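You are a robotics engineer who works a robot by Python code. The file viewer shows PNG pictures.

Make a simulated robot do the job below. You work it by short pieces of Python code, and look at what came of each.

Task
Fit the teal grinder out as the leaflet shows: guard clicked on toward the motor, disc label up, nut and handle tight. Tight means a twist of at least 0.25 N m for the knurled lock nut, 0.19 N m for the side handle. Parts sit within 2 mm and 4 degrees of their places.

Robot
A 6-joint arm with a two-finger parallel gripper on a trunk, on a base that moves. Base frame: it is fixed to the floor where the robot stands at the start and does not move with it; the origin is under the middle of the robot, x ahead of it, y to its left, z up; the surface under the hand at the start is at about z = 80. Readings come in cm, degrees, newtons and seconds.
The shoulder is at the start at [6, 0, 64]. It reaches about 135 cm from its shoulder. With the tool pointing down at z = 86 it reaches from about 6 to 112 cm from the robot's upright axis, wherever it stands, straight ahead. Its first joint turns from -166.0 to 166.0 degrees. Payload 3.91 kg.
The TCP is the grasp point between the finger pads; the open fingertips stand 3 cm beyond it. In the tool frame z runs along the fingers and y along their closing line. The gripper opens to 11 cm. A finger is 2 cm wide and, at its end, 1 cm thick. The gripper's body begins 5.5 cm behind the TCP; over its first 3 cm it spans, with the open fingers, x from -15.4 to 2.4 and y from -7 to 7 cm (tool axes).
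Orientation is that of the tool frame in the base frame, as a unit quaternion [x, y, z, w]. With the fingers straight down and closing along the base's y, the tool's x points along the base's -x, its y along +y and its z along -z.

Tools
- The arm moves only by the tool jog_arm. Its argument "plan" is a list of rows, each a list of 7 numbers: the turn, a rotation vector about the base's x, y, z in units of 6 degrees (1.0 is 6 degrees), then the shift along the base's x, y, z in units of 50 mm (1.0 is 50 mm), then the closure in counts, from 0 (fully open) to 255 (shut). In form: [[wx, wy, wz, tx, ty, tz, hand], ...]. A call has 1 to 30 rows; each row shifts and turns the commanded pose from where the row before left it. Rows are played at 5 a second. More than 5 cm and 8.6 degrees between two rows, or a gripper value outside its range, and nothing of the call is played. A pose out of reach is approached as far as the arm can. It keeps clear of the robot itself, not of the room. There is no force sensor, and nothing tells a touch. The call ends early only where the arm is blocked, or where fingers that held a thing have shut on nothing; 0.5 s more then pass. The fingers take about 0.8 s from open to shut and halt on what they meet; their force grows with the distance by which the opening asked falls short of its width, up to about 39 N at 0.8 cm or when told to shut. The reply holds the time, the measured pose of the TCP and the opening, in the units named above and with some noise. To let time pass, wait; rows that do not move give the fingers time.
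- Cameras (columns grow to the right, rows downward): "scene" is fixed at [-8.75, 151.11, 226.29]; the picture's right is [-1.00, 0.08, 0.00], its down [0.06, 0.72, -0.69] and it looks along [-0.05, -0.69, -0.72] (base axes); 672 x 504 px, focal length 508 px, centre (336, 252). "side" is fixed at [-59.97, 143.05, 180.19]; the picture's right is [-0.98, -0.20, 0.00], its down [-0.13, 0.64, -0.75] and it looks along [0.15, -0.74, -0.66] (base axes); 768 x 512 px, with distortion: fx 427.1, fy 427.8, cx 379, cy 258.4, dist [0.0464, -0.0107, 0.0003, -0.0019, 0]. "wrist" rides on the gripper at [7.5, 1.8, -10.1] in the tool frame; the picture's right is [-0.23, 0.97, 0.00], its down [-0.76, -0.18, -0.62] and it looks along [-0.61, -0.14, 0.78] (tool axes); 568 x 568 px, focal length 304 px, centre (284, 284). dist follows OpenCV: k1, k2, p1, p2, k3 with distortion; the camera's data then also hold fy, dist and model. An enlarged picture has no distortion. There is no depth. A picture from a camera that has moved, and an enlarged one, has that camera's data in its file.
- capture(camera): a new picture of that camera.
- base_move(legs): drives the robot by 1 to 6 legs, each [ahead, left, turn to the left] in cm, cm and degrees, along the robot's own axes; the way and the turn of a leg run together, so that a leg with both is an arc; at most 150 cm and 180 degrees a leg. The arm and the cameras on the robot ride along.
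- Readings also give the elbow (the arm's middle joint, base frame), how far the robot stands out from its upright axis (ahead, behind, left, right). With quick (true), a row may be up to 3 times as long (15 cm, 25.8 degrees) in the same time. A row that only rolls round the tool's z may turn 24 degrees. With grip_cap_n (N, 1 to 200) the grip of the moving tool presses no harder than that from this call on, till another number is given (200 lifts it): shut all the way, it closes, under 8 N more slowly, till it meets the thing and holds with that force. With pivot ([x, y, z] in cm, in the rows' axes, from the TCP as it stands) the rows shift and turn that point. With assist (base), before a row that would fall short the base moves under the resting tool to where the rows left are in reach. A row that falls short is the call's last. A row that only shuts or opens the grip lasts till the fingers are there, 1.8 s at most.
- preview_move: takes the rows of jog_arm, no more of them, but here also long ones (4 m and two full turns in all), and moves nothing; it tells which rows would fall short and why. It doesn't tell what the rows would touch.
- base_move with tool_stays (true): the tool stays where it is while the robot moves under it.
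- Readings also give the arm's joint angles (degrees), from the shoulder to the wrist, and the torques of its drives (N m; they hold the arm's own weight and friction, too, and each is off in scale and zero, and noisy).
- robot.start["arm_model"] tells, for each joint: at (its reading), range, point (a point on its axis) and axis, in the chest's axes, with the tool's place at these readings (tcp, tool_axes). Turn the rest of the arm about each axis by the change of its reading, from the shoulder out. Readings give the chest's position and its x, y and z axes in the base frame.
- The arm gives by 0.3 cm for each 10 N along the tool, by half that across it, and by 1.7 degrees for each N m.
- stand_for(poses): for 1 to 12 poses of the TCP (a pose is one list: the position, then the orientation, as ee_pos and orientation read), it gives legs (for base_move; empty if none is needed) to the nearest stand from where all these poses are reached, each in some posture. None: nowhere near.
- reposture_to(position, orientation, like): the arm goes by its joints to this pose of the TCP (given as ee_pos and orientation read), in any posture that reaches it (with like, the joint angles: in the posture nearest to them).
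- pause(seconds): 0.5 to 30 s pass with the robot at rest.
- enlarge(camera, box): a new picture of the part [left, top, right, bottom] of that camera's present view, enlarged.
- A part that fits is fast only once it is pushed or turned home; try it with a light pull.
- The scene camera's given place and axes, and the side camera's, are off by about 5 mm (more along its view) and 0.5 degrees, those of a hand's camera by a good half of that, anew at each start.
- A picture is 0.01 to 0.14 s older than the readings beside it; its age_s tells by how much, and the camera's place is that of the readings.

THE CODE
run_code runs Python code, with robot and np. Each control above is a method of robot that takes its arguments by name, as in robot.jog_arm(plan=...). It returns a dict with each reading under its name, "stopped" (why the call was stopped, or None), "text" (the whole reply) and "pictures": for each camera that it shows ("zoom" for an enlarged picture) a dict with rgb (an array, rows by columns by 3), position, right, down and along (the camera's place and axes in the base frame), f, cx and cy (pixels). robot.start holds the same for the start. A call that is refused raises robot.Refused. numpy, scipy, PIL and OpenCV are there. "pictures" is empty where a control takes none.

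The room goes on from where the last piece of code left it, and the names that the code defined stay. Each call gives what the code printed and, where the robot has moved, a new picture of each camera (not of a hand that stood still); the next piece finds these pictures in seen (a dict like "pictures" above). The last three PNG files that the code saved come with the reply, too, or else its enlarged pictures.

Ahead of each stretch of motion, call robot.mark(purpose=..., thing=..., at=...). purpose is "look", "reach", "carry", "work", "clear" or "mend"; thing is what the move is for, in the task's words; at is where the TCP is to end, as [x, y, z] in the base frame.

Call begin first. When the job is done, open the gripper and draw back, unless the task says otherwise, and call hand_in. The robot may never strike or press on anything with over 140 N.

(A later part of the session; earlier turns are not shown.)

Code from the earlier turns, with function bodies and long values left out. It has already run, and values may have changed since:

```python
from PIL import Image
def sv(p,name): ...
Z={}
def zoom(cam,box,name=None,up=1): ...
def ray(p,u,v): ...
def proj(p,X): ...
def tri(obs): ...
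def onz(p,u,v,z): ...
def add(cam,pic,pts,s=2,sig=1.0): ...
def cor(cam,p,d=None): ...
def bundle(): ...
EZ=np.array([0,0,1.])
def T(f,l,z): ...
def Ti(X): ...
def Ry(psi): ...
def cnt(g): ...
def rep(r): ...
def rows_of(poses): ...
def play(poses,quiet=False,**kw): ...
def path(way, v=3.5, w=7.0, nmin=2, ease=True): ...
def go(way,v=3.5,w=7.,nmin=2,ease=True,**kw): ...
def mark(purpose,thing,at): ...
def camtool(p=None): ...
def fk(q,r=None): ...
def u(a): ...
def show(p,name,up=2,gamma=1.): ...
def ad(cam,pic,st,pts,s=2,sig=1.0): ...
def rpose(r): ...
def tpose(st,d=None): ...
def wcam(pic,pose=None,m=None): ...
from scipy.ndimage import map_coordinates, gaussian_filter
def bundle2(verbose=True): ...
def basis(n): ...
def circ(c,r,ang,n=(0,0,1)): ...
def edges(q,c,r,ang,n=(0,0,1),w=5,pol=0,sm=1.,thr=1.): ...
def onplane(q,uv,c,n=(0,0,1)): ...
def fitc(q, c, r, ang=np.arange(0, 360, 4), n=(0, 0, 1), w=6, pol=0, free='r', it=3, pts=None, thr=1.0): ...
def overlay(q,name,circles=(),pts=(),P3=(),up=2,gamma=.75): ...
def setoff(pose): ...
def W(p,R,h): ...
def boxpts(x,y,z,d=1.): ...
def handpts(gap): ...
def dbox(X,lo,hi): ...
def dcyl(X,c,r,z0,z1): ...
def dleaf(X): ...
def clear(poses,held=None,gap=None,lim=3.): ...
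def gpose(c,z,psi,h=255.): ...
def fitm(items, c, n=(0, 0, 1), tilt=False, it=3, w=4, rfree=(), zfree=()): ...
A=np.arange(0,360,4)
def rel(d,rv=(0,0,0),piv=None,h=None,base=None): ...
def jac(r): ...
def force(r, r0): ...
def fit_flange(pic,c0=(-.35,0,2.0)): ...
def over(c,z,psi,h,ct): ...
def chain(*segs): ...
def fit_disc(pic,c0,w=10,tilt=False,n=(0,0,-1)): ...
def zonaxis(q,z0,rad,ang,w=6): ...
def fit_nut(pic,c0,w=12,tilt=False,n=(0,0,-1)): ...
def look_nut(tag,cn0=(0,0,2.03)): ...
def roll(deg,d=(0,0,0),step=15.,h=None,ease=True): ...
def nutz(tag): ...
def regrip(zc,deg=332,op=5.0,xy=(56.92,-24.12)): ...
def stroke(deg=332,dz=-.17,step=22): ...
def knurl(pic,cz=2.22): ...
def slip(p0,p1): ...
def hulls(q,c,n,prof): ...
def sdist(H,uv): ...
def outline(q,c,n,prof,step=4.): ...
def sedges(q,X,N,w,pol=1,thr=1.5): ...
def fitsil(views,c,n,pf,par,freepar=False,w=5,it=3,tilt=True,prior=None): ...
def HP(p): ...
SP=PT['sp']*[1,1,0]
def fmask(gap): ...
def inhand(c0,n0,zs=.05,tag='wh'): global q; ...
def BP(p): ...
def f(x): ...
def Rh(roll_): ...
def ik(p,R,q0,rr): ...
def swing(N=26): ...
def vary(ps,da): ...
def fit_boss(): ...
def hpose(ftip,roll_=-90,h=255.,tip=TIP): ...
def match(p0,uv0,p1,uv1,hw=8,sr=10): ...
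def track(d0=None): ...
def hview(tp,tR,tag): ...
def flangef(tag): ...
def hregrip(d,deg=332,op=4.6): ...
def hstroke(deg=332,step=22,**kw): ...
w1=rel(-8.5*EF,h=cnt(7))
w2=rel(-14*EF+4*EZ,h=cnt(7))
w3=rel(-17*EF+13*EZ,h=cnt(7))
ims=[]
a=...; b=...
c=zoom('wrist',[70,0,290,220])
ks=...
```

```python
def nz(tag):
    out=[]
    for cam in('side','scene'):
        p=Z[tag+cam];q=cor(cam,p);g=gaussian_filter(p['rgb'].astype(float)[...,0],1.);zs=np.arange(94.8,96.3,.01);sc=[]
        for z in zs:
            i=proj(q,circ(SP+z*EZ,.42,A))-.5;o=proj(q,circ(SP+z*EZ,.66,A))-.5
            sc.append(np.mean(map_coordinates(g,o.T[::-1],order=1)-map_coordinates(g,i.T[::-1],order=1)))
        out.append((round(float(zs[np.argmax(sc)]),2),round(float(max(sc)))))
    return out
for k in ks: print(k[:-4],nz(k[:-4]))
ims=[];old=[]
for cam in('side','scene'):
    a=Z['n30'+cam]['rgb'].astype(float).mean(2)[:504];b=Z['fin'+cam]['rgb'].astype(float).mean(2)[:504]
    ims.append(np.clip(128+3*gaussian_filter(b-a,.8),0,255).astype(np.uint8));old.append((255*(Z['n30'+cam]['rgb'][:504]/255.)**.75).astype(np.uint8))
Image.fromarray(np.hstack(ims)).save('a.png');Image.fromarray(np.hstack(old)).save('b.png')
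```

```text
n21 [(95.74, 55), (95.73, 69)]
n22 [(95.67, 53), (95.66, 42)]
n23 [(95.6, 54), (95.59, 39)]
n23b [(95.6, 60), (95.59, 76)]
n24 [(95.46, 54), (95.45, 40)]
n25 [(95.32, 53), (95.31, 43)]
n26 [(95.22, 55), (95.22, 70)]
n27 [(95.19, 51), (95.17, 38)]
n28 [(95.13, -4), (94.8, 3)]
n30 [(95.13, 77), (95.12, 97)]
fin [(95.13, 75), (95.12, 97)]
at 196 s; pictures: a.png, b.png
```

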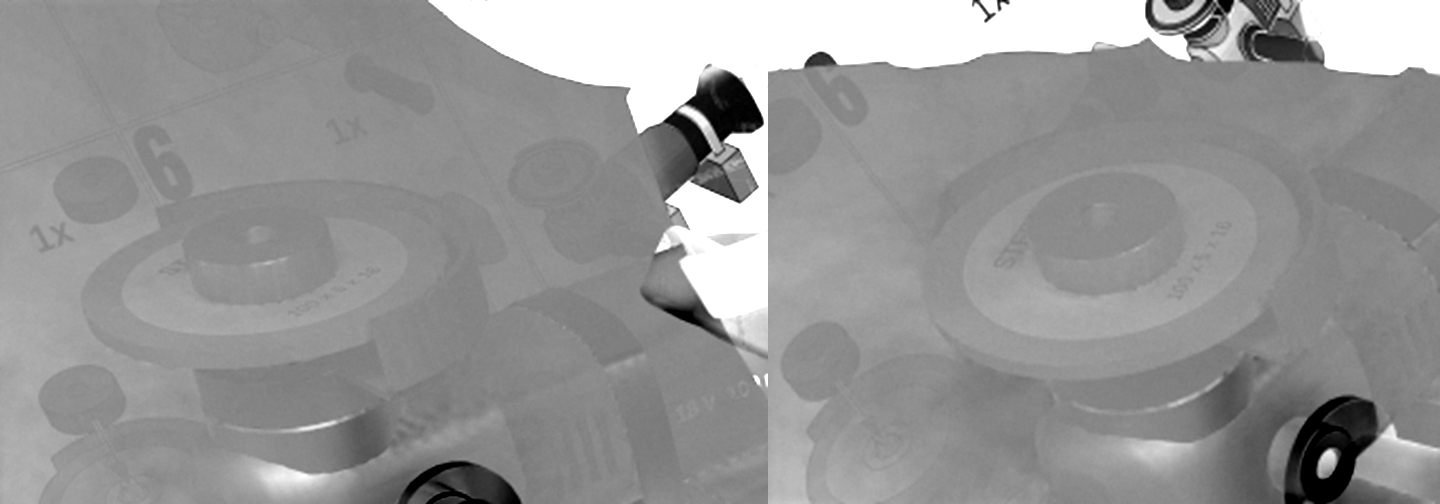

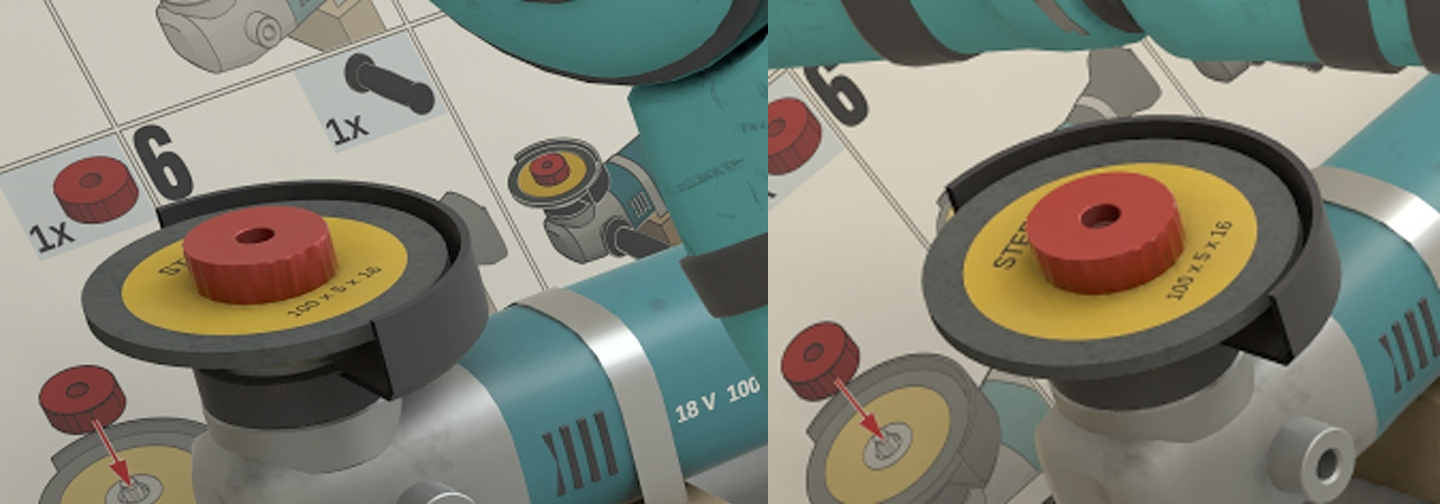

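Request:
hand_in()

```text
Handed in.
```

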